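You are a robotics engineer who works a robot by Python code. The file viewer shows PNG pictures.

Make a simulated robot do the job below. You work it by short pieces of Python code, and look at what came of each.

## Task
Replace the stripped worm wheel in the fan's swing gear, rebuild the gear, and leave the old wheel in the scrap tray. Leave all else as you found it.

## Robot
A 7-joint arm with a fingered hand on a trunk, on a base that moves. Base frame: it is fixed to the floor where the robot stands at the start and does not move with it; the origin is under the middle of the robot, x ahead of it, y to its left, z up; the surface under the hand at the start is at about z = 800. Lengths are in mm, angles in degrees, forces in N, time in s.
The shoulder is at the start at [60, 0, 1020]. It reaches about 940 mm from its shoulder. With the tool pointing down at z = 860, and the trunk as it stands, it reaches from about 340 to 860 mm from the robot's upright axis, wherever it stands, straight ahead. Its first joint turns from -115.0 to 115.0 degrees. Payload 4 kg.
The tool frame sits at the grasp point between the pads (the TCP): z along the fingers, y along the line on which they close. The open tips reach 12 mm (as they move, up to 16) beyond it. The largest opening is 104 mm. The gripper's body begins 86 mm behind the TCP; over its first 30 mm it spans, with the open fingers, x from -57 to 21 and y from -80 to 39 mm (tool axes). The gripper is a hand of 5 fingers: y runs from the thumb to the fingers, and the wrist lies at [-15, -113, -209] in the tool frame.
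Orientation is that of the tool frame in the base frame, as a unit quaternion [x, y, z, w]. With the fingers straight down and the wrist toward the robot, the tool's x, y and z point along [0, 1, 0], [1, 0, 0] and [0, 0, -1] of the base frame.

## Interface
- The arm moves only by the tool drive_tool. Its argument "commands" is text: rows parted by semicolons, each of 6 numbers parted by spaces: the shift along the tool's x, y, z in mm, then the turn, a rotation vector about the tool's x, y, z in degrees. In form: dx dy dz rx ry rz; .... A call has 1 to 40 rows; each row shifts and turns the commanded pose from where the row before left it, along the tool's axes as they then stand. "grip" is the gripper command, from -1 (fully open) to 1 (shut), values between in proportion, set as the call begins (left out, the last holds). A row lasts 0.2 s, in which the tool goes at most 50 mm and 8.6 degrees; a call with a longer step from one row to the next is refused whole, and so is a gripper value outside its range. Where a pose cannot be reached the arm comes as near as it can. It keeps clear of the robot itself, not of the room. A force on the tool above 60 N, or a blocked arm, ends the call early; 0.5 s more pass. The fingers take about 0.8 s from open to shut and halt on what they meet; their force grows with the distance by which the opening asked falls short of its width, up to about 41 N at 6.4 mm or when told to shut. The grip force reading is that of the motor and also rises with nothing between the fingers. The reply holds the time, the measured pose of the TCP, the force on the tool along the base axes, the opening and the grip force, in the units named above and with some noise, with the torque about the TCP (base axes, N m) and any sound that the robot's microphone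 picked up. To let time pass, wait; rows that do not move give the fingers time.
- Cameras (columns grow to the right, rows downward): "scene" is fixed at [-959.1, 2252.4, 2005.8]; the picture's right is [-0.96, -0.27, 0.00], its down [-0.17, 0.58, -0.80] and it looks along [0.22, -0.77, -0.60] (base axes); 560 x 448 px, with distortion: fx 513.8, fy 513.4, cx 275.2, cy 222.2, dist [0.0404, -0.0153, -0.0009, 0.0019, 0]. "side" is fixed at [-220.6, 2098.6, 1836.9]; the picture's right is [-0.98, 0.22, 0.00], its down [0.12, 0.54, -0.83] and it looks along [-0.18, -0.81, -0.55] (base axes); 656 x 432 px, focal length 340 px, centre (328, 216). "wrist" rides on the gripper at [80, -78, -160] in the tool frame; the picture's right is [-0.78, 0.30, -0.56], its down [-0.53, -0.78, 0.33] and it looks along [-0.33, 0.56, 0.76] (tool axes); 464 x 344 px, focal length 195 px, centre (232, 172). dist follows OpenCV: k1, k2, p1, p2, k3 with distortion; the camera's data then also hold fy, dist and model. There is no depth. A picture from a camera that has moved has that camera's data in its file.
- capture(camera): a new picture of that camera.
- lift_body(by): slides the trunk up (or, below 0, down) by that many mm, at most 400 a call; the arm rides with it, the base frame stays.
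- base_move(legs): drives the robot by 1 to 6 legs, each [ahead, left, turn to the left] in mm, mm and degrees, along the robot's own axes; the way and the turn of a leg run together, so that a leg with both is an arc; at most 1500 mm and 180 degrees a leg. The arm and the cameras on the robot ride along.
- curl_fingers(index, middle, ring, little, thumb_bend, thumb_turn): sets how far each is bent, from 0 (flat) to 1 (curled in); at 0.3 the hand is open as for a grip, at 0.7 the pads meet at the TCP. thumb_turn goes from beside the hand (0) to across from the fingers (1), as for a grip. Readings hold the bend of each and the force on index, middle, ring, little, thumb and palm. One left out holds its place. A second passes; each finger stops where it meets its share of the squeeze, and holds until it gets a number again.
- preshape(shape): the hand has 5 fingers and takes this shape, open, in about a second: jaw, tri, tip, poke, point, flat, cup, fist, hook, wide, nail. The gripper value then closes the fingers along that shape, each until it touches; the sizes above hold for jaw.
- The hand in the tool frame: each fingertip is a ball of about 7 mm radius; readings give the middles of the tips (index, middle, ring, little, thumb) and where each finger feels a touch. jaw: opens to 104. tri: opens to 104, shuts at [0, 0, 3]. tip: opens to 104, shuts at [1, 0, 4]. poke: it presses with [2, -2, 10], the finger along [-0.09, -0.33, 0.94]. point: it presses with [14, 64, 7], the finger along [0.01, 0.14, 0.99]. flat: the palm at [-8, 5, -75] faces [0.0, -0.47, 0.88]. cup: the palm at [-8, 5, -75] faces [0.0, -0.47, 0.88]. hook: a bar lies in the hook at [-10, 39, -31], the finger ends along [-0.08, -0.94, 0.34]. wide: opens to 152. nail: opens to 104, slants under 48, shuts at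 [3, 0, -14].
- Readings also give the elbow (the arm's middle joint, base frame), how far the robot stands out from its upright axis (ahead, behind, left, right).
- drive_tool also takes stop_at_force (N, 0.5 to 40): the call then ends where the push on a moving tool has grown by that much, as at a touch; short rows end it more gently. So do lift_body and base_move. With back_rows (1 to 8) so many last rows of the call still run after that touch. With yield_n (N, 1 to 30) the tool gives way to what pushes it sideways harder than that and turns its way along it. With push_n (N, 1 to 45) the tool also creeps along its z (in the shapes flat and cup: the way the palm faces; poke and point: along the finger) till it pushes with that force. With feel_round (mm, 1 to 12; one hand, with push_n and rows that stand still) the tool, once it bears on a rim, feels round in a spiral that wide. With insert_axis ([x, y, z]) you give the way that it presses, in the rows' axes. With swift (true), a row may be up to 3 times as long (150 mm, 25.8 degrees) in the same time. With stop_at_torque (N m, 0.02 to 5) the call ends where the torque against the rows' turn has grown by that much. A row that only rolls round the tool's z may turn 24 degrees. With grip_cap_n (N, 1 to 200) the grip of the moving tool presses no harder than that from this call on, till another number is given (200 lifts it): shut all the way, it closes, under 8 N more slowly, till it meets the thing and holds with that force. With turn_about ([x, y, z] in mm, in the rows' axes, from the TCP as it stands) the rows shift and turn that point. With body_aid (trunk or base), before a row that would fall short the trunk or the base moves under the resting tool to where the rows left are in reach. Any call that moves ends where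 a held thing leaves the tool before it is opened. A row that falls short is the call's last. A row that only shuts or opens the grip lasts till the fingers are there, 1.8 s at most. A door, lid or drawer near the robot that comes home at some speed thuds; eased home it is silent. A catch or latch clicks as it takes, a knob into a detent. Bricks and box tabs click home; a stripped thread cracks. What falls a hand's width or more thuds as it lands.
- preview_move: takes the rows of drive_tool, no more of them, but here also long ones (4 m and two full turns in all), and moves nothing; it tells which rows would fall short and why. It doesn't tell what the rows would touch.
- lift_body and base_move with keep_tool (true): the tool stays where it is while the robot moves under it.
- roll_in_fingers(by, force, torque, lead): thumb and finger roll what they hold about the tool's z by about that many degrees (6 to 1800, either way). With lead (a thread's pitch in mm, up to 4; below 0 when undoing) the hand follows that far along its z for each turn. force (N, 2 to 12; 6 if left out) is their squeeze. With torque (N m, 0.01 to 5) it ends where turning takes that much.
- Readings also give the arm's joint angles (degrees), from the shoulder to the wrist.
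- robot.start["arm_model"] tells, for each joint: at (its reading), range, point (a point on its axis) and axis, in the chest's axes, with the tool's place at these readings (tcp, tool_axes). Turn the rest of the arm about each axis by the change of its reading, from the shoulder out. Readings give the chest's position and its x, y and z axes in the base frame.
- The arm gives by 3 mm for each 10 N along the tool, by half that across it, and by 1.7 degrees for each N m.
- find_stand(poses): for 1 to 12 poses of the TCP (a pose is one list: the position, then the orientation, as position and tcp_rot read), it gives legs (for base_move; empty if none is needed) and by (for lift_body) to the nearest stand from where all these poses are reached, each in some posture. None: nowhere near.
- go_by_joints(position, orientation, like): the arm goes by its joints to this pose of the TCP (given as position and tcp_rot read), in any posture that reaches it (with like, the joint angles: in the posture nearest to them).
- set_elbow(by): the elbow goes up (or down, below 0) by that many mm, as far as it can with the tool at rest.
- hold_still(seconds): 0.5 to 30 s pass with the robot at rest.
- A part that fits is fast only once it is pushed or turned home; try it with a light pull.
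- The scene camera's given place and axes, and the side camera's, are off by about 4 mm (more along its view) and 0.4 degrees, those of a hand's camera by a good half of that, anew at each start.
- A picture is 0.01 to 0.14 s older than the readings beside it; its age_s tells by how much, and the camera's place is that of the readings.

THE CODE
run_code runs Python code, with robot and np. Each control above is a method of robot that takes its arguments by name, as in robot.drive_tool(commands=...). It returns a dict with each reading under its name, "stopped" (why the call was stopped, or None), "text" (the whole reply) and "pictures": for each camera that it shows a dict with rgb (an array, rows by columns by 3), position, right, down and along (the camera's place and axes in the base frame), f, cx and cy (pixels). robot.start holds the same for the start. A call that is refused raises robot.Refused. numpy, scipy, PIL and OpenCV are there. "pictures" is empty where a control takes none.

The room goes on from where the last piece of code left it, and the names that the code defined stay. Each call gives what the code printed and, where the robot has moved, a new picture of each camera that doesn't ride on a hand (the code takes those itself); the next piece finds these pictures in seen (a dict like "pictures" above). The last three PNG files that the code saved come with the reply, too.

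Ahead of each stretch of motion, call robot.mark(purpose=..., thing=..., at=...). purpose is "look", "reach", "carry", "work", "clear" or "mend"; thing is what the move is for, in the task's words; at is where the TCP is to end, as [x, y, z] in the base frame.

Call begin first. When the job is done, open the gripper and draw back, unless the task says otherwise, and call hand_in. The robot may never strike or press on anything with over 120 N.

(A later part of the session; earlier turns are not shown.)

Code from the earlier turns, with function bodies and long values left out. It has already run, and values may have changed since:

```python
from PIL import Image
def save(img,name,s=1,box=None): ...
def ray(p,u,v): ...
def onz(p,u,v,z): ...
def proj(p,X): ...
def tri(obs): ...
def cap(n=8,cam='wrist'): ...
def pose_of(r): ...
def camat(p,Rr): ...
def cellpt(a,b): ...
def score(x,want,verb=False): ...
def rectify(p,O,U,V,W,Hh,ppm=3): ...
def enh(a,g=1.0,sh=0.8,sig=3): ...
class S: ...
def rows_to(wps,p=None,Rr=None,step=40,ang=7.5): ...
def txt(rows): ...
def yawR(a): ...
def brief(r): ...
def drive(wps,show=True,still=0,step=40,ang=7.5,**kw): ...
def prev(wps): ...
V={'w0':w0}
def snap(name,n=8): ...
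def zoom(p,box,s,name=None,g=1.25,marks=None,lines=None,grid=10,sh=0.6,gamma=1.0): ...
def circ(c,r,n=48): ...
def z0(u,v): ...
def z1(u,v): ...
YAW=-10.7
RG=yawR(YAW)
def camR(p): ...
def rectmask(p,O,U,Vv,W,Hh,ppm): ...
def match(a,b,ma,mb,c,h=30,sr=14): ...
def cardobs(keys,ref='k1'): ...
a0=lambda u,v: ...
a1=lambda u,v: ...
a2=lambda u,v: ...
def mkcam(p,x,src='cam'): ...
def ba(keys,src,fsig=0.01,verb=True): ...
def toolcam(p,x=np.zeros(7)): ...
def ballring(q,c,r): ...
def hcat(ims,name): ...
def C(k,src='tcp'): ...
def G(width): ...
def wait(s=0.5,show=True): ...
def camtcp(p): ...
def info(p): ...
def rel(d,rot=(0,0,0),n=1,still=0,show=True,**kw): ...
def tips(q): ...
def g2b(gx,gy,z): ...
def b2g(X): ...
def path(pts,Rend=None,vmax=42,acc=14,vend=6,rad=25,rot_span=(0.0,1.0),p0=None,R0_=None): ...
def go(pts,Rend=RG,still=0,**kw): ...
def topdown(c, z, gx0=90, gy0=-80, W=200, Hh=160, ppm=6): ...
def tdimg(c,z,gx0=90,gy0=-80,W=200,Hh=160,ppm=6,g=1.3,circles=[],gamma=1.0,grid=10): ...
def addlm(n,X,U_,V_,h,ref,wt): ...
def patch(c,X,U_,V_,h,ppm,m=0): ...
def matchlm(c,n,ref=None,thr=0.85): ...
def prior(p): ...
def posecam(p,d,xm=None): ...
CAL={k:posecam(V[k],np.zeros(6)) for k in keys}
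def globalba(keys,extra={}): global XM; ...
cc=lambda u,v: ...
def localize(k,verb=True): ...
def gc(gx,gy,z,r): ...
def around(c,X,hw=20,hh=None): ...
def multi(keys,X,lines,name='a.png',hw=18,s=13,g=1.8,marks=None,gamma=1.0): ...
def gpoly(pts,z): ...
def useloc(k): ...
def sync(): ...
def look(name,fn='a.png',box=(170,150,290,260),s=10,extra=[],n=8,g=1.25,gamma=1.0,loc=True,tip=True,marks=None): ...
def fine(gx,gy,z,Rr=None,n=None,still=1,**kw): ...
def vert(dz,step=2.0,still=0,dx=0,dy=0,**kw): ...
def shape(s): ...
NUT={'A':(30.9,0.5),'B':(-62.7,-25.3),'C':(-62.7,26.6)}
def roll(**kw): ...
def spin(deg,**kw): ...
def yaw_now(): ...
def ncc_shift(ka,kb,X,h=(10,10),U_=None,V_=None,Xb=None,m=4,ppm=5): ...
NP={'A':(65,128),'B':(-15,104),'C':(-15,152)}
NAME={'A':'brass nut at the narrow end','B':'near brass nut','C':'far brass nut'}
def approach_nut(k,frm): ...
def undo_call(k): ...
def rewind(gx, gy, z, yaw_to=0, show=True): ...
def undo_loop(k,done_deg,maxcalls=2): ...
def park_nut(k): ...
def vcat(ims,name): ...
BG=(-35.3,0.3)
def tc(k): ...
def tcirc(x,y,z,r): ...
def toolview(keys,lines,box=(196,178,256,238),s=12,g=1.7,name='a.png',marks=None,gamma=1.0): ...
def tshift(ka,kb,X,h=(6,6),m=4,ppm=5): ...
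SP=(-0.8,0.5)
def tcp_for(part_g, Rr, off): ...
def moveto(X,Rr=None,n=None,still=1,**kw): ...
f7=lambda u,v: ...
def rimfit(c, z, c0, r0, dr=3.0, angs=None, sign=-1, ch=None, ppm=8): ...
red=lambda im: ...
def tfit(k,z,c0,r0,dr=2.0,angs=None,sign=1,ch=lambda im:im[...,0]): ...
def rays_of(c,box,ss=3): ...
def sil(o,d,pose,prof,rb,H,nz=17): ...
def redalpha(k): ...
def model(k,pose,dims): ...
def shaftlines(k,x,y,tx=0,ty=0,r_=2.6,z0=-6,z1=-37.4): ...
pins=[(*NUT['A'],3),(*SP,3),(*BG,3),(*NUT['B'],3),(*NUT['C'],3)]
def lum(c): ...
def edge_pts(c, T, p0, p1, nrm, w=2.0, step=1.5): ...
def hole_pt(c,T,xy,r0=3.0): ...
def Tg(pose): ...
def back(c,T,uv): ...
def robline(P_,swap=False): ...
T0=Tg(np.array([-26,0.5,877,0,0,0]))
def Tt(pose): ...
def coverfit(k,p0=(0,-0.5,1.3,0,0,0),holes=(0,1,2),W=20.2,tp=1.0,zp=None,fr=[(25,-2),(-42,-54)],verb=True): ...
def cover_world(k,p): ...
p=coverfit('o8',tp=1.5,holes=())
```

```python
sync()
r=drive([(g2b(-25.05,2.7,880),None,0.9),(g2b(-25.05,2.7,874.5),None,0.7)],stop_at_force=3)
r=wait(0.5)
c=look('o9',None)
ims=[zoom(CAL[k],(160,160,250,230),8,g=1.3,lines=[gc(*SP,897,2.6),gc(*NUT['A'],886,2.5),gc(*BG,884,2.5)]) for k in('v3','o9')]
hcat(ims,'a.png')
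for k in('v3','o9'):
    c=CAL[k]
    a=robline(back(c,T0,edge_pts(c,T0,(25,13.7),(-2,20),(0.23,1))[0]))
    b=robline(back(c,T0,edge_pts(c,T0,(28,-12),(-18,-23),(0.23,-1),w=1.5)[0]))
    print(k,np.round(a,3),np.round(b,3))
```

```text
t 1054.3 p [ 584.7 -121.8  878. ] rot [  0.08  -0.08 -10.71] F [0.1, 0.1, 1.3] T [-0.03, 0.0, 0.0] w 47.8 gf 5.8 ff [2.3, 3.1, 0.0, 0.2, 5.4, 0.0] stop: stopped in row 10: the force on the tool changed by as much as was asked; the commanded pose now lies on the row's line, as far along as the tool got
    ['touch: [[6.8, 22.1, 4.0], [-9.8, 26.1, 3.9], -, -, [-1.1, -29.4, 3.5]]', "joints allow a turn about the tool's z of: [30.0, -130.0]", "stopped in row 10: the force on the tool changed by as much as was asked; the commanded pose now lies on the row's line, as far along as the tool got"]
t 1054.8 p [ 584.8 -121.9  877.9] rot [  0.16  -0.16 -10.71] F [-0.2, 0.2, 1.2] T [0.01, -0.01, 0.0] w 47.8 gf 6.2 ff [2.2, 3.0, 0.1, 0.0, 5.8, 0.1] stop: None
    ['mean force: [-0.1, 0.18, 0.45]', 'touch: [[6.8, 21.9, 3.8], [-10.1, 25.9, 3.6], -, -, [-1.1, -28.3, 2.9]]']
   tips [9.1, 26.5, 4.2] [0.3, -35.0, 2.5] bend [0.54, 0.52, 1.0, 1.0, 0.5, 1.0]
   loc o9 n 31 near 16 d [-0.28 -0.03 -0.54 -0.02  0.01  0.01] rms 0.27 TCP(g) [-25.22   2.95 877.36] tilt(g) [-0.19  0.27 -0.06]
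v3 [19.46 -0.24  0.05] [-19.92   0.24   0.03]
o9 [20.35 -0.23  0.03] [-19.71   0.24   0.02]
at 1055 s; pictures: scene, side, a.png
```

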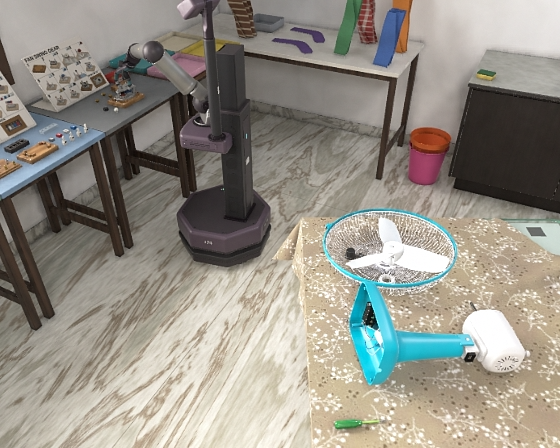

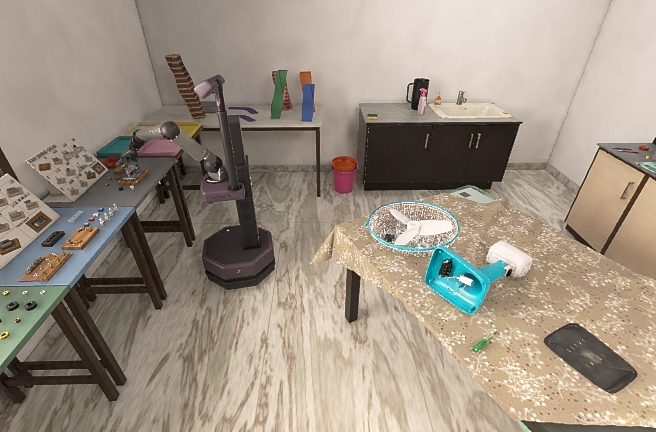

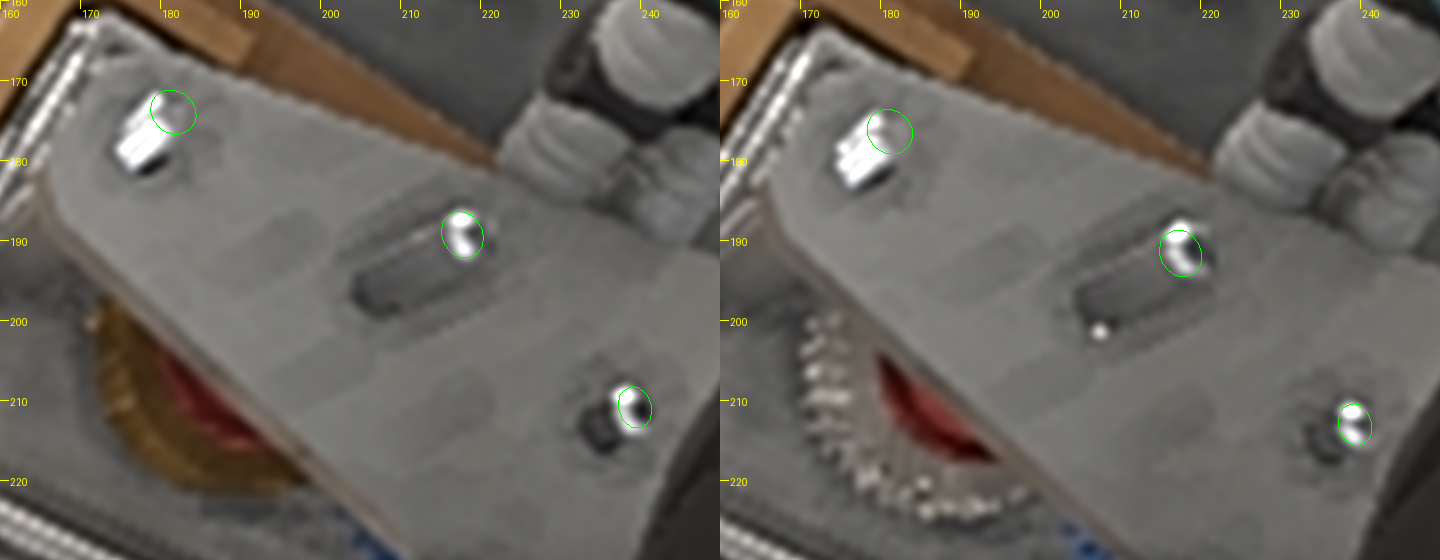

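```python
robot.mark(purpose='clear',thing='cover',at=g2b(-25,3,918).round(1).tolist())
rel([0,0,0],still=1,grip=G(66))
c=look('o10',None)
r=go([g2b(-25.2,3,918)],RG,vend=10)
c=look('o11','a.png',box=(120,110,300,290),s=5.5,g=1.2,extra=[gc(*SP,897,2.6)]+[gc(*NUT[k],886,2.5) for k in 'ABC']+[gc(*BG,884,2.5)]+[gc(*NP[k],814,9.3) for k in NP])
print(NP,NAME)
for k in('o10','o11'):
    c=CAL[k]
    a=robline(back(c,T0,edge_pts(c,T0,(25,13.7),(-40,29),(0.23,1))[0]))
    b=robline(back(c,T0,edge_pts(c,T0,(28,-12),(-18,-23),(0.23,-1),w=1.5)[0]))
    print(k,np.round(a,3),np.round(b,3))
ks=[k for k in V if k[0] in 'np' and k in CAL]
for k in ks: print(k,b2g(CAL[k]['tcp'][0]),(RG.inv()*CAL[k]['tcp'][1]).as_rotvec(degrees=True),V[k]['r']['width'],V[k]['r']['fingertips'][0],V[k]['r']['fingertips'][4])
for k in('n2','n3','n4','nB2','nB3','nC3'):
    print(k,V[k]['r']['text'][:600]);print()
```

```text
t 1056.3 p [ 585.3 -121.8  877.1] rot [  0.16  -0.16 -10.71] F [0.5, -0.2, 0.3] T [-0.03, -0.04, 0.04] w 66.9 gf 0.1 ff [0.1, 0.1, 0.0, 0.0, 0.1, 0.0] stop: None
    ['mean force: [-0.07, 0.28, 0.54]', "joints allow a turn about the tool's z of: [30.0, -130.0]"]
   tips [9.1, 39.1, 3.9] [-9.7, 39.6, 4.4] [-0.4, -41.9, 2.3]
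   loc o10 n 30 near 15 d [-0.56 -0.65 -0.2  -0.01  0.03  0.01] rms 0.25 TCP(g) [-25.69   3.26 876.9 ] tilt(g) [-0.17  0.25 -0.05]
t 1057.5 p [ 583.1 -121.1  918.5] rot [ -0.08   0.41 -10.71] F [0.6, -0.5, -0.1] T [0.01, 0.02, 0.02] w 66.9 gf 0.0 ff [0.0, 0.0, 0.0, 0.0, 0.0, 0.0] stop: None
    ["joints allow a turn about the tool's z of: [30.0, -110.0]"]
   loc o11 n 38 near 17 d [ 0.5  -0.54 -0.12 -0.01 -0.02 -0.05] rms 0.23 TCP(g) [-25.1    2.   918.38] tilt(g) [ 0.3  -0.08 -0.03]
{'A': (65, 128), 'B': (-15, 112), 'C': (-15, 158)} {'A': 'brass nut at the narrow end', 'B': 'near brass nut', 'C': 'far brass nut'}
o10 [20.43 -0.24  0.04] [-19.67   0.24   0.01]
o11 [20.8  -0.24  0.04] [-19.53   0.24   0.09]
n0 [ 30.32  -0.73 902.21] [ 0.06 -0.21  0.26] 35.2 [-0.3, 23.2, 3.3] [0.0, -25.6, 3.4]
n1 [ 30.32   0.74 888.78] [ 0.08 -0.15  0.18] 35.0 [-0.3, 23.2, 3.3] [0.0, -25.6, 3.4]
n2 [ 30.85   0.64 890.85] [  0.13  -0.05 -60.11] 22.4 [0.2, 17.7, 3.8] [-0.7, -19.3, 2.9]
n3 [ 32.13   1.03 891.76] [-0.17  0.1   0.07] 22.1 [0.2, 17.7, 3.8] [-0.7, -19.3, 2.9]
n4 [ 27.85   0.31 897.07] [  -0.81    0.59 -109.78] 19.2 [-0.3, 18.1, 5.0] [-0.7, -19.3, 2.9]
n5 [ 31.64   0.19 892.66] [-0.08  1.09 -0.18] 19.2 [-0.3, 18.1, 5.0] [-0.7, -19.3, 2.9]
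n6 [ 29.49  -0.93 899.96] [  -0.17    0.14 -109.86] 14.7 [0.2, 15.3, 4.2] [-0.9, -14.1, 3.4]
n7 [ 66.96 129.62 814.15] [-0.28  0.24 -0.26] 15.7 [0.2, 15.3, 4.2] [0.2, -14.9, 3.0]
n8 [ 67.2  129.64 814.03] [-0.31  0.24 -0.24] 32.9 [0.8, 22.8, 3.1] [0.5, -24.2, 3.0]
nB0 [-64.06 -24.31 901.48] [-0.07 -0.01 -0.06] 32.9 [0.8, 22.8, 3.1] [0.5, -24.2, 3.0]
nB1 [-61.08 -25.49 888.53] [ 0.03 -0.1   0.38] 32.9 [0.8, 22.8, 3.1] [0.5, -24.2, 3.0]
nB2 [-62.33 -25.15 892.73] [  -0.59   -0.1  -109.85] 22.5 [1.1, 18.0, 4.0] [0.0, -19.2, 3.7]
nB_590 [-63.6  -25.67 888.7 ] [-0.28  0.3  -0.1 ] 22.5 [1.1, 18.0, 4.0] [0.0, -19.2, 3.7]
nB_1180 [-63.19 -25.41 889.95] [-0.15 -0.23 -0.12] 19.7 [-0.7, 18.9, 4.3] [0.0, -19.2, 3.7]
nB3 [-62.99 -24.93 897.85] [  -0.42   -0.37 -109.27] 16.6 [-0.6, 14.4, 3.9] [-1.0, -14.4, 2.5]
pB0 [-14.82 110.69 812.62] [-0.22 -0.18  0.05] 15.1 [0.9, 14.3, 3.3] [0.6, -15.2, 2.9]
pB1 [-14.56 110.58 813.06] [-0.22 -0.18  0.04] 29.2 [1.5, 22.2, 4.2] [0.2, -22.8, 3.3]
nC0 [-62.51  26.76 900.81] [-0.11 -0.19  0.09] 29.3 [1.5, 22.2, 4.2] [0.2, -22.8, 3.3]
nC1 [-62.94  27.78 888.46] [0.19 0.28 0.06] 29.3 [1.5, 22.2, 4.2] [0.2, -22.8, 3.3]
nC3 [-61.59  25.79 902.16] [  0.33  -0.77 -85.08] 0.2 [1.6, 6.1, 4.1] [-0.4, -5.2, 2.9]
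nC4 [-61.55  25.96 901.92] [-0.75 -0.67 -0.2 ] 29.1 [1.0, 20.9, 3.3] [-0.4, -23.4, 3.6]
nC5 [-63.76  27.37 889.31] [ 0.32 -0.08 -0.22] 29.1 [1.0, 20.9, 3.3] [-0.4, -23.4, 3.6]
nC6 [-63.5   24.47 892.31] [  1.13   0.26 -89.39] 25.7 [-0.9, 18.3, 3.9] [-0.1, -18.5, 2.3]
nC_760 [-62.73  27.06 889.44] [ 0.15 -0.04  0.02] 26.1 [-0.9, 18.3, 3.9] [-0.1, -18.5, 2.3]
nC_1210 [-63.18  27.46 892.02] [-0.35  0.17  0.04] 24.7 [-0.4, 19.2, 4.4] [0.9, -20.6, 3.0]
nC7 [-63.14  25.52 896.12] [  0.19   0.22 -89.91] 26.4 [0.6, 20.6, 4.7] [-0.3, -20.0, 3.2]
nC8 [-63.32  26.85 891.15] [-0.21 -0.2   0.19] 25.8 [-0.1, 19.7, 3.9] [-0.3, -20.0, 3.2]
nC9 [-62.54  23.95 897.55] [  0.48  -0.05 -89.71] 16.6 [0.1, 14.6, 3.4] [0.0, -15.1, 2.8]
pC0 [-16.2  158.73 812.73] [ 0.13  0.03 -0.1 ] 15.8 [1.0, 13.9, 4.0] [0.1, -15.4, 3.7]
pC1 [-15.77 158.63 812.88] [ 0.12  0.04 -0.11] 28.7 [-0.5, 22.8, 3.9] [-0.3, -22.6, 2.7]
n2 t: 131.9
position: [593.0, -65.5, 891.8]
tcp_rot: [0.346, 0.938, -0.001, 0.0]
contact_force: [0.2, -0.3, 0.1]
mean force: [-0.28, 0.08, -0.1]
wrist_torque: [0.0, 0.01, -0.03]
width: 22.4
gripper_force: 0.0
shape: tip
bend: [0.61, 0.93, 0.95, 0.96, 0.62, 1.0]
finger forces: [0.1, 0.0, 0.1, 0.0, 0.0, 0.0]
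fingertips: [[0.2, 17.7, 3.8], [-8.8, -4.2, -47.5], [-24.4, -6.6, -56.1], [-36.6, -8.3, -61.3], [-0.7, -19.3, 2.9]]
joint angles: [-11.6, 35.4, -47.1, 81.1, -115.6, -75.6, 83.4]
elbow: [259.1, 43.4, 1192.9]
trunk travel left (down, up): [-489.0, 501.0]
robot x, y, heading: [-1.5, -2.2, -0.3]
st

n3 t: 133.4
position: [593.6, -65.1, 892.7]
tcp_rot: [0.771, 0.637, 0.001, 0.001]
contact_force: [0.4, 0.0, -0.6]
wrist_torque: [0.0, -0.01, 0.04]
width: 22.1
gripper_force: 0.0
shape: tip
bend: [0.61, 0.93, 0.95, 0.96, 0.62, 1.0]
finger forces: [0.0, 0.0, 0.0, 0.0, 0.0, 0.1]
fingertips: [[0.2, 17.7, 3.8], [-8.8, -4.2, -47.5], [-24.4, -6.6, -56.1], [-36.6, -8.3, -61.3], [-0.7, -19.3, 2.9]]
joint angles: [-43.7, 34.4, -72.2, 97.1, -123.6, -41.7, 142.9]
elbow: [201.0, 141.0, 1199.0]
joints allow a turn about the tool's z of: [30.0, -130.0]
trunk travel left (down, up): [-489.0, 501.0]
robot x, y, h

n4 t: 200.0
position: [593.0, -65.2, 892.4]
tcp_rot: [-0.078, 0.997, 0.008, 0.002]
contact_force: [-0.3, -0.6, 0.0]
mean force: [0.04, -0.15, -0.44]
wrist_torque: [0.0, 0.0, 0.01]
width: 19.2
gripper_force: 0.0
shape: tip
bend: [0.6, 0.93, 0.95, 0.96, 0.62, 1.0]
finger forces: [0.0, 0.0, 0.0, 0.0, 0.0, 0.1]
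fingertips: [[-0.3, 18.1, 5.0], [-6.6, -4.5, -47.5], [-24.4, -6.6, -56.1], [-36.7, -7.7, -62.5], [-0.7, -19.3, 2.9]]
joint angles: [0.2, 48.7, -37.9, 55.2, -122.4, -107.3, 53.1]
elbow: [324.9, -2.7, 1139.8]
trunk travel left (down, up): [-489.0, 501.0]
robot x, y, heading: [-1.5, -2.2, -0.3]
s

nB2 t: 350.9
position: [549.2, -154.1, 892.5]
tcp_rot: [-0.079, 0.997, 0.003, 0.004]
contact_force: [-0.9, -0.1, -0.7]
mean force: [-0.14, 0.14, -0.55]
wrist_torque: [0.01, -0.01, -0.02]
width: 22.5
gripper_force: 0.2
shape: tip
bend: [0.61, 0.93, 0.95, 0.97, 0.61, 1.0]
finger forces: [0.0, 0.1, 0.0, 0.0, 0.0, 0.1]
fingertips: [[1.1, 18.0, 4.0], [-9.4, -4.4, -47.8], [-24.6, -6.7, -55.9], [-36.1, -7.1, -63.3], [0.0, -19.2, 3.7]]
joint angles: [8.0, 47.8, -40.0, 57.7, -126.4, -111.2, 42.7]
elbow: [317.9, -39.3, 1143.8]
trunk travel left (down, up): [-489.0, 501.0]
robot x, y, heading: [-1.5, -2.2, -

nB3 t: 465.8
position: [550.3, -154.2, 897.4]
tcp_rot: [-0.074, 0.997, 0.0, 0.005]
contact_force: [-0.1, -0.1, 0.8]
wrist_torque: [-0.04, 0.0, -0.01]
width: 16.6
gripper_force: 6.4
shape: tip
bend: [0.64, 1.0, 1.0, 1.0, 0.64, 1.0]
finger forces: [5.1, 0.0, 0.1, 0.0, 5.1, 0.0]
fingertips: [[-0.6, 14.4, 3.9], [-8.2, -1.7, -59.2], [-24.8, -3.9, -65.8], [-37.3, -5.3, -71.1], [-1.0, -14.4, 2.5]]
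touch: [[0.2, 9.7, 4.3], -, -, -, [0.3, -9.5, 2.1]]
joint angles: [7.9, 47.3, -40.1, 57.5, -126.4, -111.1, 43.6]
elbow: [315.6, -34.7, 1146.9]
trunk travel left (down, up): [-489.0, 501.0]
robot x, y, heading: 

nC3 t: 551.1
position: [600.5, -162.2, 902.4]
tcp_rot: [0.137, 0.99, -0.006, 0.002]
contact_force: [-0.8, 1.3, -0.1]
mean force: [-0.13, 1.16, 1.2]
wrist_torque: [-0.01, -0.01, 0.01]
width: 0.2
gripper_force: 5.1
shape: tip
bend: [0.7, 0.98, 1.0, 1.0, 0.7, 1.0]
finger forces: [0.0, 0.1, 0.0, 0.0, 0.1, 0.0]
fingertips: [[1.6, 6.1, 4.1], [-9.3, -3.0, -55.0], [-25.5, -7.2, -62.7], [-36.2, -6.6, -67.4], [-0.4, -5.2, 2.9]]
joint angles: [8.8, 49.2, -42.3, 53.9, -116.2, -101.5, 66.0]
elbow: [321.5, -43.3, 1137.2]
trunk travel left (down, up): [-489.0, 501.0]
robot x, y, heading: [-1.5, -2.2, -0.3]
stand
at 1058 s; pictures: scene, side, a.png
```

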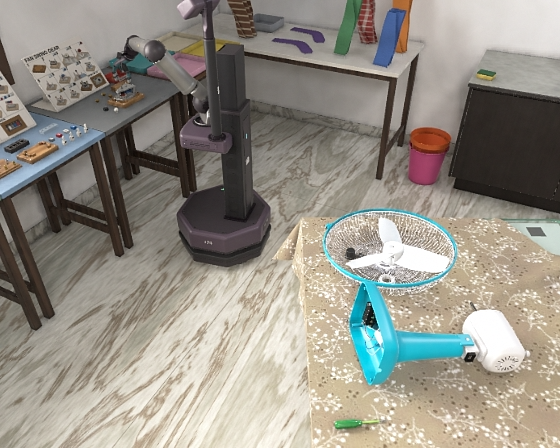

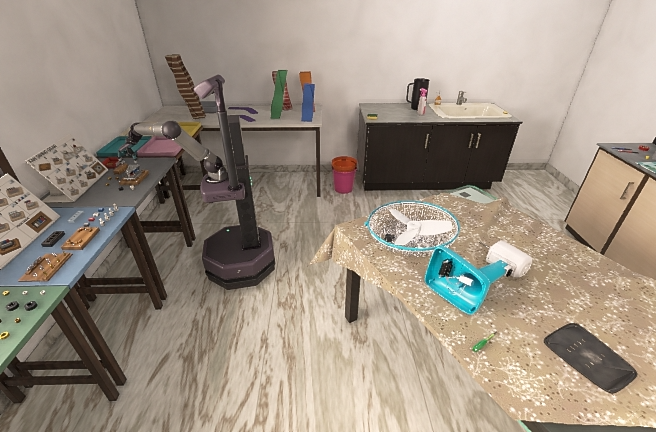

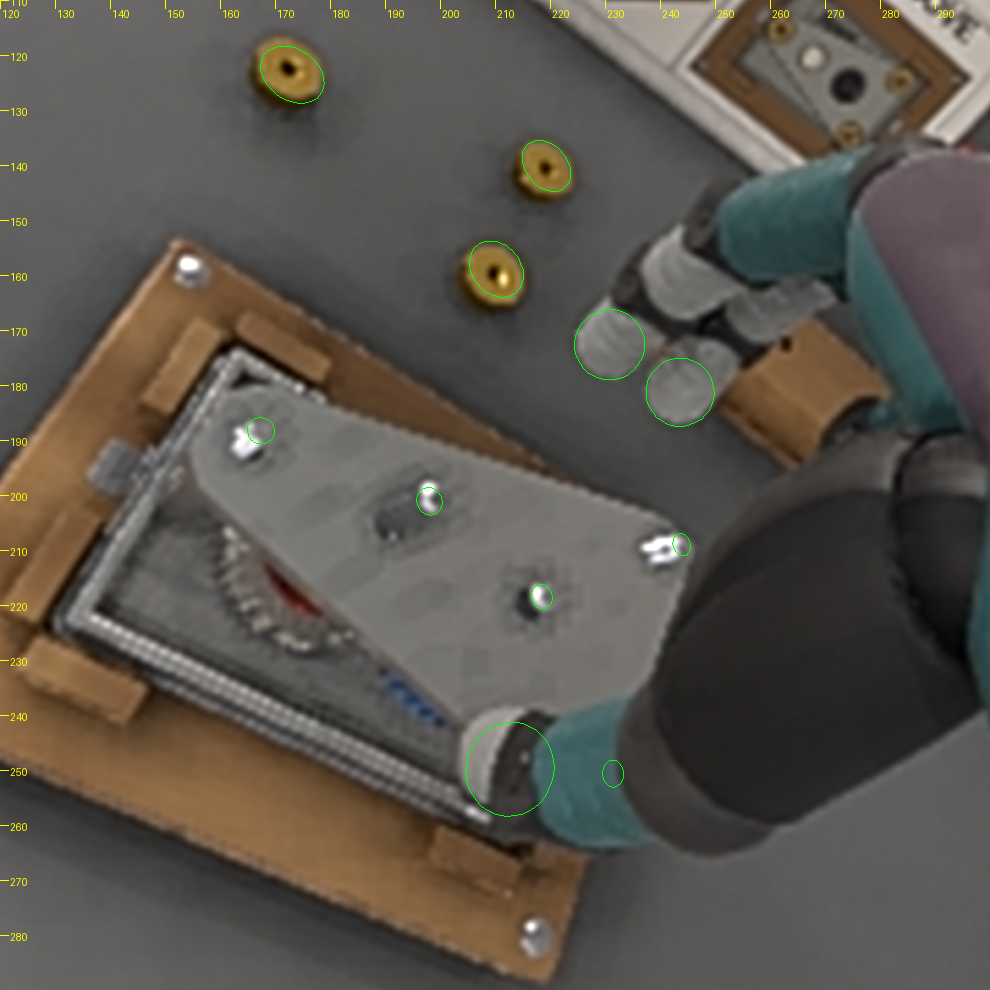

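```python
ims=[tdimg(CAL[k],877,gx0=45,gy0=-35,W=125,Hh=75,ppm=6,g=1.3,circles=pins) for k in('v0','o11')]
ims2=[tdimg(CAL[k],877,gx0=45,gy0=-35,W=125,Hh=75,ppm=6,g=1.3,circles=pins) for k in('v2','o10')]
Image.fromarray(np.vstack([np.hstack([np.array(i) for i in ims]),np.hstack([np.array(i) for i in ims2])])).save('a.png')
for a,b in(('v0','o11'),('v2','o10'),('v1','o10')):
    for nm,X,h in [('studA',(*NUT['A'],881),(5,6)),('studC',(*NUT['C'],881),(5,5)),('sp top',(*SP,896),(4,4)),('bg',(*BG,882),(5,5)),('tip',(37,0,877),(5,12)),('far edge',(-30,27,877),(10,4)),('rim',(0,-37,833),(20,5))]:
        print(a,b,nm,ncc_shift(a,b,g2b(*X),h))
```

```text
v0 o11 studA [ 0.26 -0.42  0.91]
v0 o11 studC [ 0.2  -0.18  0.95]
v0 o11 sp top [0.35 0.42 0.94]
v0 o11 bg [-0.    0.12  0.92]
v0 o11 tip [0.   0.41 0.87]
v0 o11 far edge [ 3.56 -0.17  0.98]
v0 o11 rim [ 0.04 -0.03  0.97]
v2 o10 studA [-0.04  0.45  0.96]
v2 o10 studC [2.22 0.82 0.99]
v2 o10 sp top [0.14 0.2  0.97]
v2 o10 bg [-0.29  0.45  0.96]
v2 o10 tip [0.02 0.56 0.89]
v2 o10 far edge [1.25 0.62 0.99]
v2 o10 rim [-0.34  0.15  0.97]
v1 o10 studA [-0.12  0.43  0.96]
v1 o10 studC [4.2  4.94 0.91]
v1 o10 sp top [0.1  0.15 0.98]
v1 o10 bg [-0.15  0.3   0.95]
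v1 o10 tip [0.14 0.06 0.76]
v1 o10 far edge [0.23 0.58 0.97]
v1 o10 rim [-0.04  0.    0.97]
at 1058 s; pictures: a.png
```

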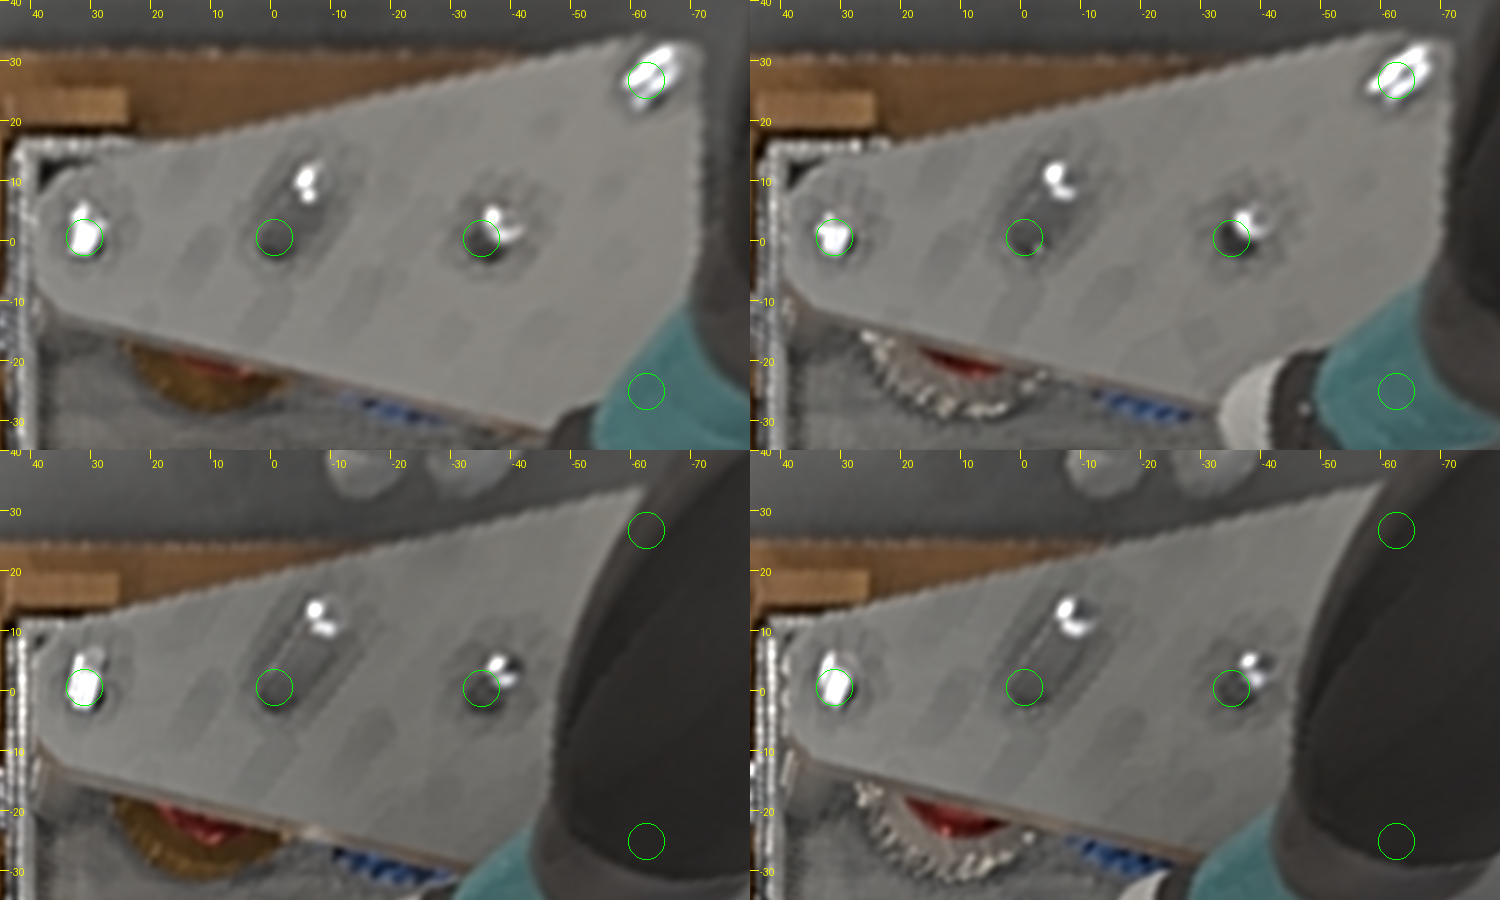

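```python
NQ={'A':(67.0,129.0),'B':(-14.8,110.2),'C':(-16,158.2)}
robot.mark(purpose='reach',thing=NAME['A'],at=g2b(*NQ['A'],813.6).round(1).tolist())
shape('tip')
r=go([g2b(10,60,918),g2b(*NQ['A'],885),g2b(*NQ['A'],830)],RG,rad=45,vend=4,still=1,grip=G(30))
c=look('qA0',None)
def nutfit(k,z,c0=(0,-0.5),verb=True):
    h=tfit(k,z,c0,2.3,dr=1.5,sign=1,ch=lambda im:im[...,0]+im[...,1])
    o=tfit(k,z,h[:2],9.2,dr=1.5,sign=-1,angs=np.arange(95,215,3),ch=lambda im:im[...,0]-im[...,2])
    if verb: print(k,'z',z,'hole',h.round(2),'far rim',o.round(2))
    return h
for k in('n1','n7','n8','nB1','pB0','pB1','nC1','pC0','pC1'): nutfit(k,-0.6)
nutfit('qA0',15.5)
toolview(['n1','n7','n8'],[tcirc(0,-0.5,-0.6,9.3),tcirc(0,-0.5,-0.6,2.3),tcirc(0,-0.5,11.4,9.3)],box=(208,188,244,228),s=14,g=1.5)
zoom(c,(195,180,255,240),12,'b.png',g=1.5,lines=[gc(*NQ['A'],814.5,9.3)])
```

```text
t 1058.4 p [ 583.2 -120.7  918.2] rot [ -0.08   0.41 -10.71] F [-1.2, -0.2, -0.5] T [0.02, 0.01, 0.02] w 98.2 gf 0.1 ff [0.0, 0.1, 0.0, 0.0, 0.0, 0.0] stop: None
t 1060.9 p [726.8 -55.6 829.5] rot [ -0.08   0.08 -10.71] F [-0.2, -0.3, -0.1] T [0.0, -0.01, -0.02] w 29.6 gf 0.1 ff [0.0, 0.0, 0.0, 0.0, 0.0, 0.0] stop: None
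    ["joints allow a turn about the tool's z of: [10.0, -90.0]"]
   loc qA0 n 20 near 1 d [-1.8   0.13 -0.18 -0.03  0.01 -0.01] rms 0.09 TCP(g) [ 66.16 128.65 829.32] tilt(g) [ 0.13 -0.01 -0.1 ]
n1 z -0.6 hole [ 1.31 -0.64  2.19  0.2 ] far rim [ 0.19 -0.29  8.59  0.07]
n7 z -0.6 hole [ 1.63 -0.36  2.29  0.08] far rim [ 0.02 -0.27  8.6   0.15]
n8 z -0.6 hole [ 1.57 -0.42  2.32  0.19] far rim [ 1.23 -0.32  9.52  0.04]
nB1 z -0.6 hole [-1.56 -0.41  2.06  0.15] far rim [-0.33 -0.75  9.75  0.11]
pB0 z -0.6 hole [0.63 0.13 2.22 0.22] far rim [-0.61  0.35  8.94  0.15]
pB1 z -0.6 hole [0.36 0.   2.33 0.14] far rim [-0.19  0.36  9.24  0.07]
nC1 z -0.6 hole [ 0.92 -1.91  2.5   0.14] far rim [-0.05 -1.54  8.9   0.12]
pC0 z -0.6 hole [ 1.22 -0.45  2.39  0.12] far rim [-0.06 -0.13  8.66  0.11]
pC1 z -0.6 hole [ 0.93 -0.16  2.3   0.1 ] far rim [ 1.19 -0.49  9.73  0.03]
qA0 z 15.5 hole [1.78 1.15 2.35 0.13] far rim [1.02 1.38 9.   0.13]
at 1061 s; pictures: scene, side, a.png, b.png
```

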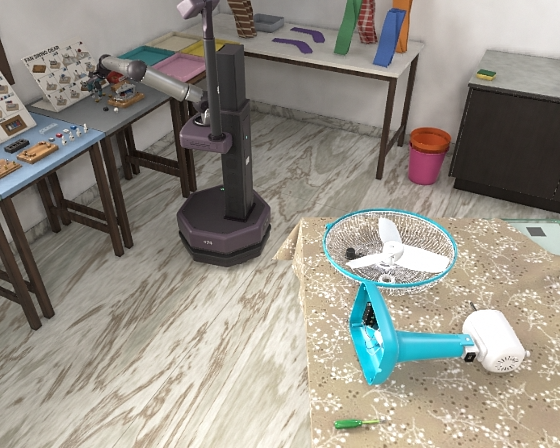

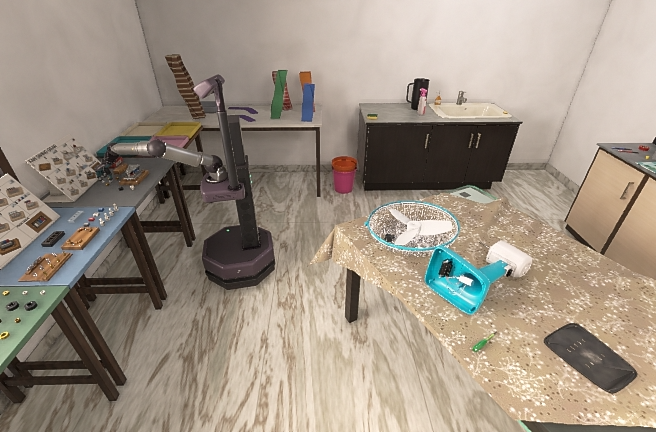

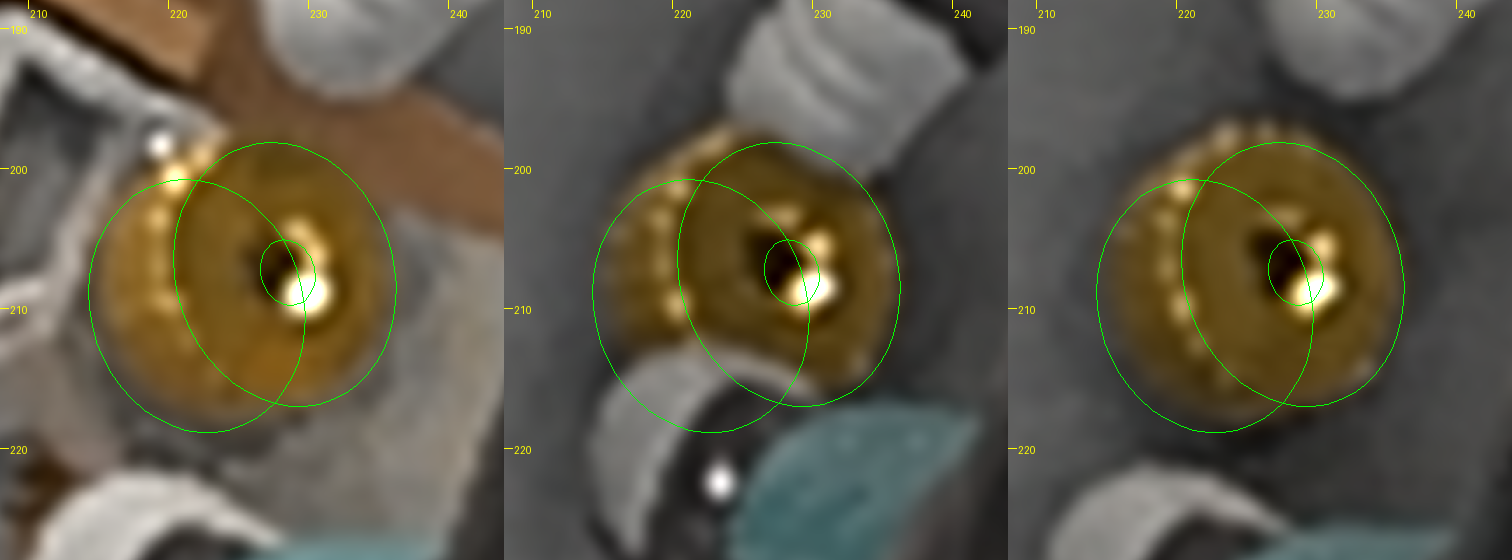

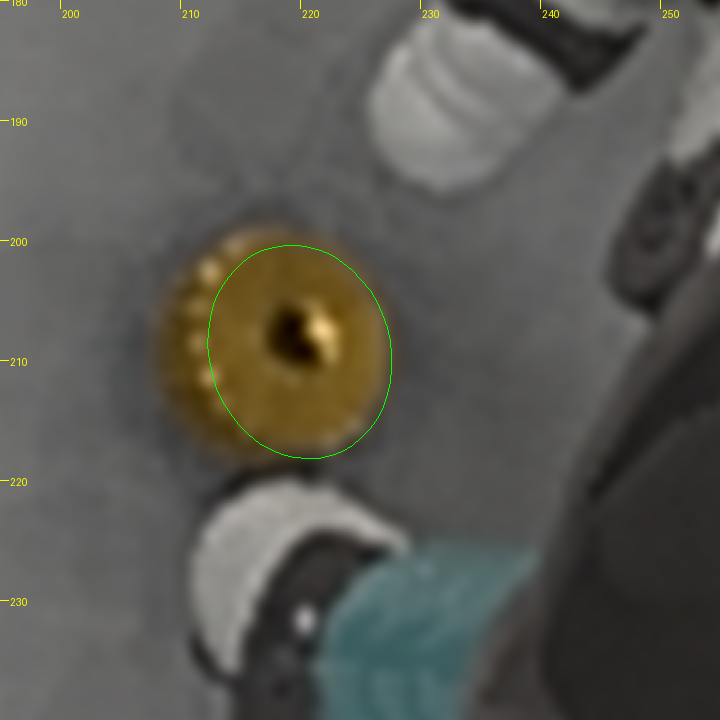

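```python
fine(67.3,129.7,813.9,RG,n=4,stop_at_force=3)
c=look('qA1',None)
print(tshift('n8','qA1',[0.6,-0.3,-0.6],h=(8,8)))
toolview(['n8','qA1'],[tcirc(0.5,-0.2,-0.6,9.7)],box=(208,188,244,228),s=14,g=1.5)
```

```text
t 1062.2 p [726.8 -53.4 814.5] rot [ -0.08   0.08 -10.71] F [0.0, 0.3, 0.5] T [0.0, 0.02, 0.01] w 29.6 gf 0.0 ff [0.1, 0.0, 0.0, 0.0, 0.0, 0.0] stop: None
    ["joints allow a turn about the tool's z of: [10.0, -90.0]"]
   loc qA1 n 17 near 1 d [ 0.15 -0.55 -0.09  0.02  0.05  0.04] rms 0.09 TCP(g) [ 68.03 130.29 814.41] tilt(g) [ 0.21 -0.09 -0.06]
[-0.68 -0.48  0.77]
at 1062 s; pictures: scene, side, a.png
```

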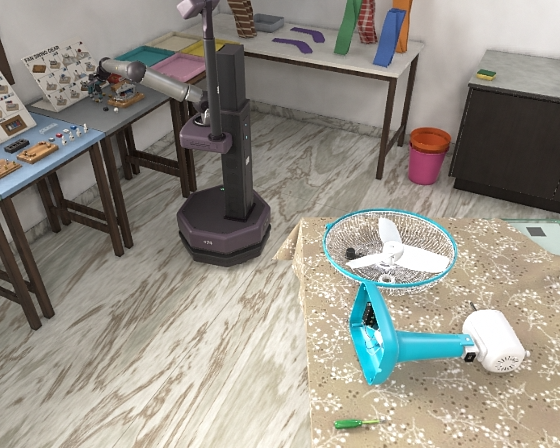

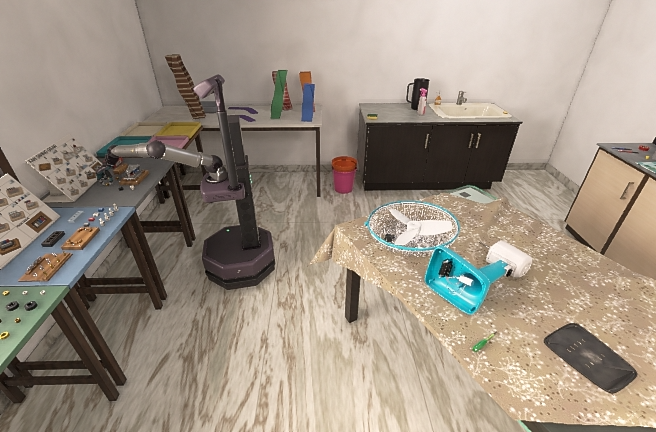

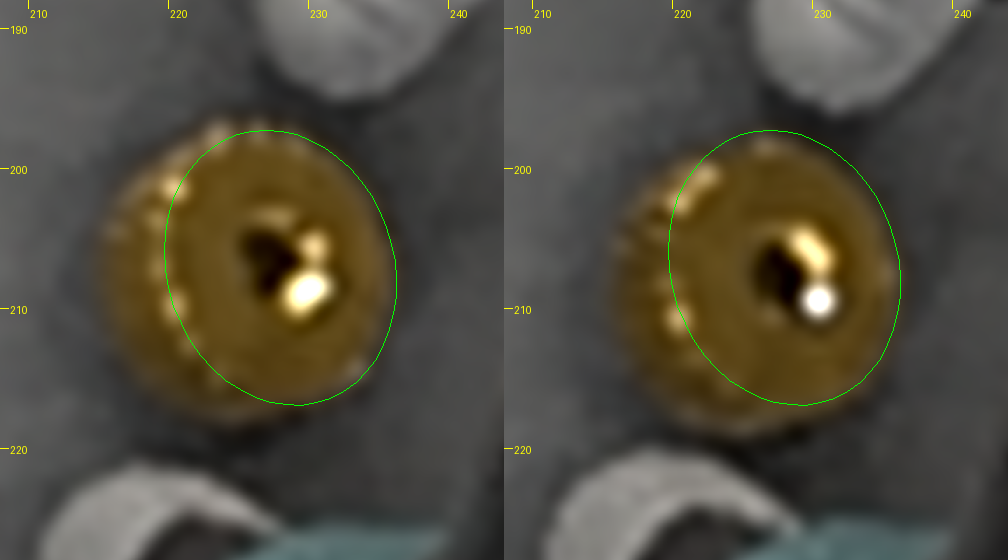

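```python
r=rel([0,0,0],still=2,grip=1,grip_cap_n=5)
c=look('qA2',None)
assert 12<r['width']<19
R60=yawR(YAW+60)
OFFN=np.array([0.2,-0.5,0])
robot.mark(purpose='carry',thing=NAME['A'],at=g2b(*NUT['A'],892).round(1).tolist())
sync();g0=b2g(S.p)
r=go([g2b(g0[0],g0[1],905),tcp_for((*NUT['A'],932),R60,OFFN),tcp_for((*NUT['A'],909),R60,OFFN)],R60,rad=30,vmax=36,acc=12,vend=4,rot_span=(0.15,0.85),still=1)
c=look('qA3','b.png',box=(180,160,280,260),s=9,g=1.3,extra=[gc(*NUT['A'],885,2.5),gc(*NUT['A'],877,2.5),gc(*SP,897,2.6)])
print('want',b2g(tcp_for((*NUT['A'],909),R60,OFFN)))
toolview(['qA1','qA2','qA3'],[tcirc(0.2,-0.5,-0.6,9.7),tcirc(0.2,-0.5,8.4,9.7)],box=(208,188,244,228),s=14,g=1.5)
```

```text
t 1064.3 p [726.8 -53.3 814.3] rot [ -0.08   0.08 -10.71] F [-0.6, 0.6, 0.0] T [0.0, -0.06, -0.01] w 16.0 gf 5.1 ff [4.2, 0.0, 0.0, 0.1, 4.3, 0.1] stop: None
    ['mean force: [-0.09, 0.11, -0.01]', 'touch: [[-0.4, 7.6, 3.8], -, -, -, [0.0, -11.5, 3.1]]', "joints allow a turn about the tool's z of: [10.0, -90.0]"]
   tips [1.0, 12.7, 3.9] [-7.9, -3.1, -56.8] [0.3, -17.5, 2.9]
   loc qA2 n 16 near 1 d [ 0.21 -0.51 -0.49  0.02  0.05  0.03] rms 0.09 TCP(g) [ 68.17 130.32 813.81] tilt(g) [ 0.2  -0.07 -0.05]
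t 1067.5 p [593.2 -65.8 909.5] rot [-0.08 -0.42 48.78] F [0.8, 0.0, -1.3] T [0.01, 0.01, -0.01] w 16.0 gf 5.5 ff [4.7, 0.0, 0.1, 0.1, 4.7, 0.0] stop: None
    ['touch: [[0.8, 8.7, 3.4], -, -, -, [0.9, -11.4, 2.9]]', "joints allow a turn about the tool's z of: [90.0, -60.0]"]
   loc qA3 n 15 near 12 d [-0.27 -0.01 -0.04 -0.04  0.06 -0.1 ] rms 0.22 TCP(g) [ 31.48   0.8  909.46] tilt(g) [ -0.35  -0.08 -59.52]
want [ 31.23   0.92 909.  ]
at 1067 s; pictures: scene, side, b.png, a.png
```

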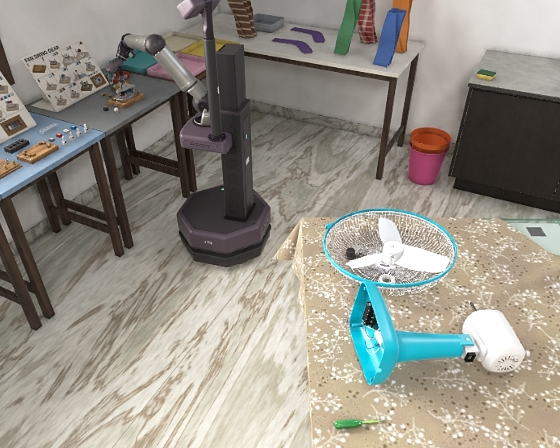

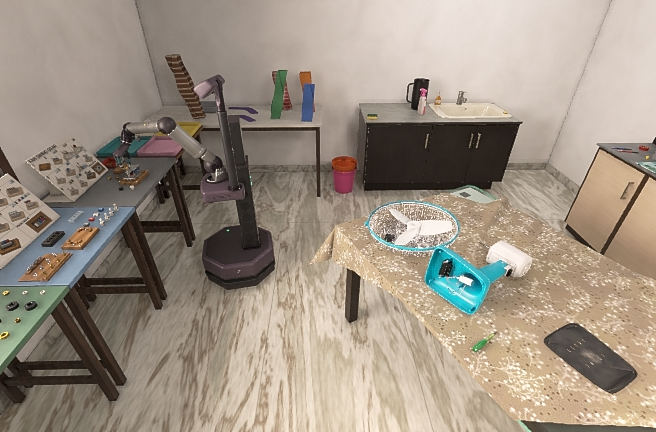

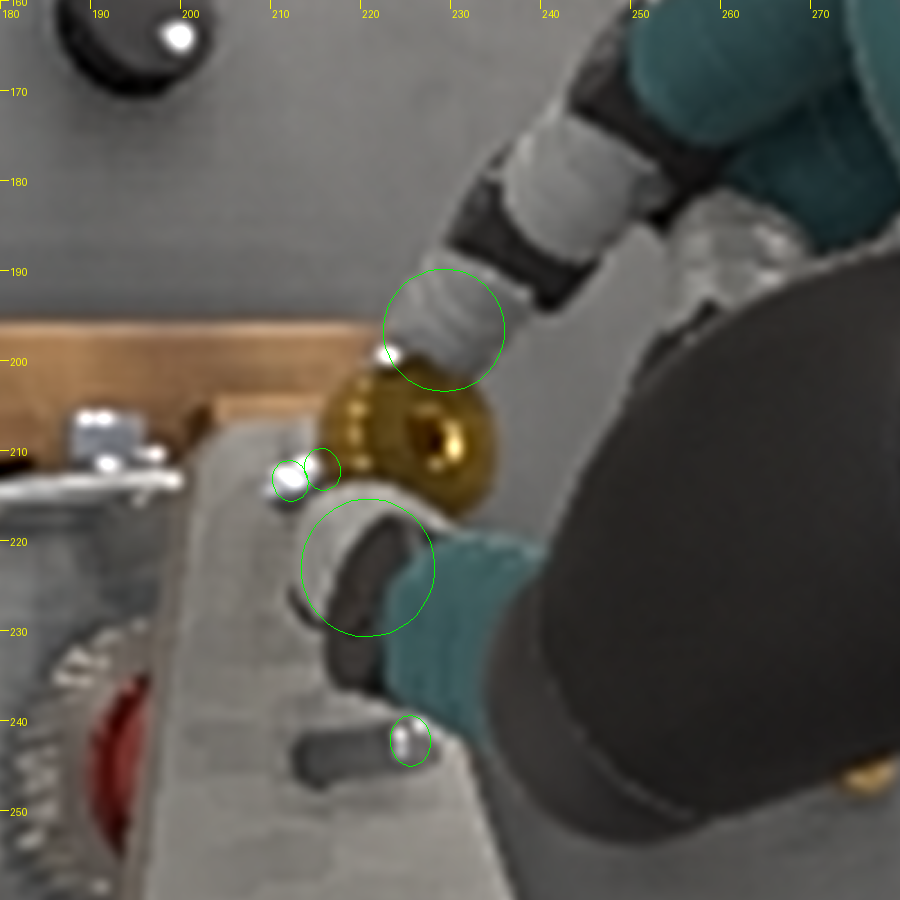

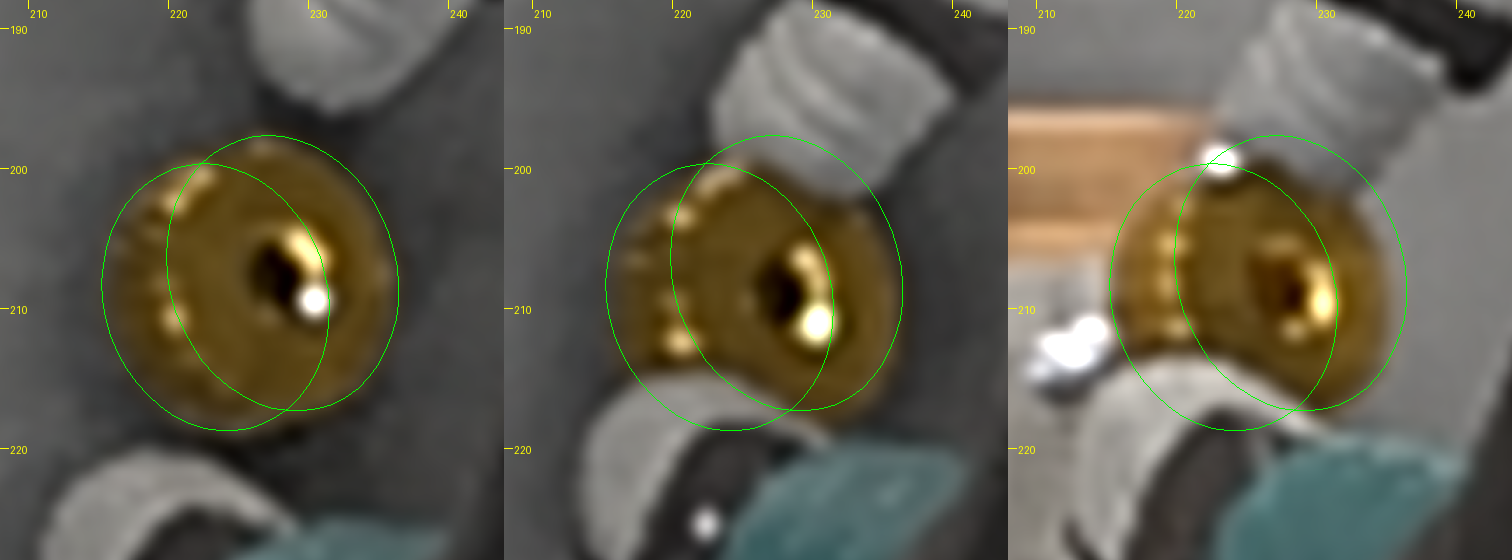

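```python
OFFN=np.array([0.5,-1.7,0])
moveto(tcp_for((*NUT['A'],900),R60,OFFN),R60,n=3)
c=look('qA4',None)
print('want',b2g(tcp_for((*NUT['A'],900),R60,OFFN)))
toolview(['qA3','qA4'],[tcirc(*OFFN[:2],-0.6,9.7),tcirc(*OFFN[:2],8.4,9.7),tcirc(*OFFN[:2],-0.6,3)],box=(208,188,244,228),s=16,g=1.5)
```

```text
t 1068.5 p [593.1 -65.7 900.2] rot [-0.08 -0.25 49.4 ] F [-0.1, -0.4, 0.2] T [-0.03, -0.01, 0.01] w 15.5 gf 5.4 ff [4.0, 0.1, 0.1, 0.1, 4.0, 0.1] stop: None
    ['touch: [[1.1, 8.0, 4.3], -, -, -, [1.3, -11.2, 2.9]]', "joints allow a turn about the tool's z of: [90.0, -70.0]"]
   loc qA4 n 17 near 13 d [ 0.52 -0.34 -1.48 -0.04  0.03 -0.07] rms 0.36 TCP(g) [ 31.38   1.52 898.72] tilt(g) [ -0.24  -0.15 -60.  ]
want [ 32.12   1.78 900.  ]
at 1069 s; pictures: scene, side, a.png
```

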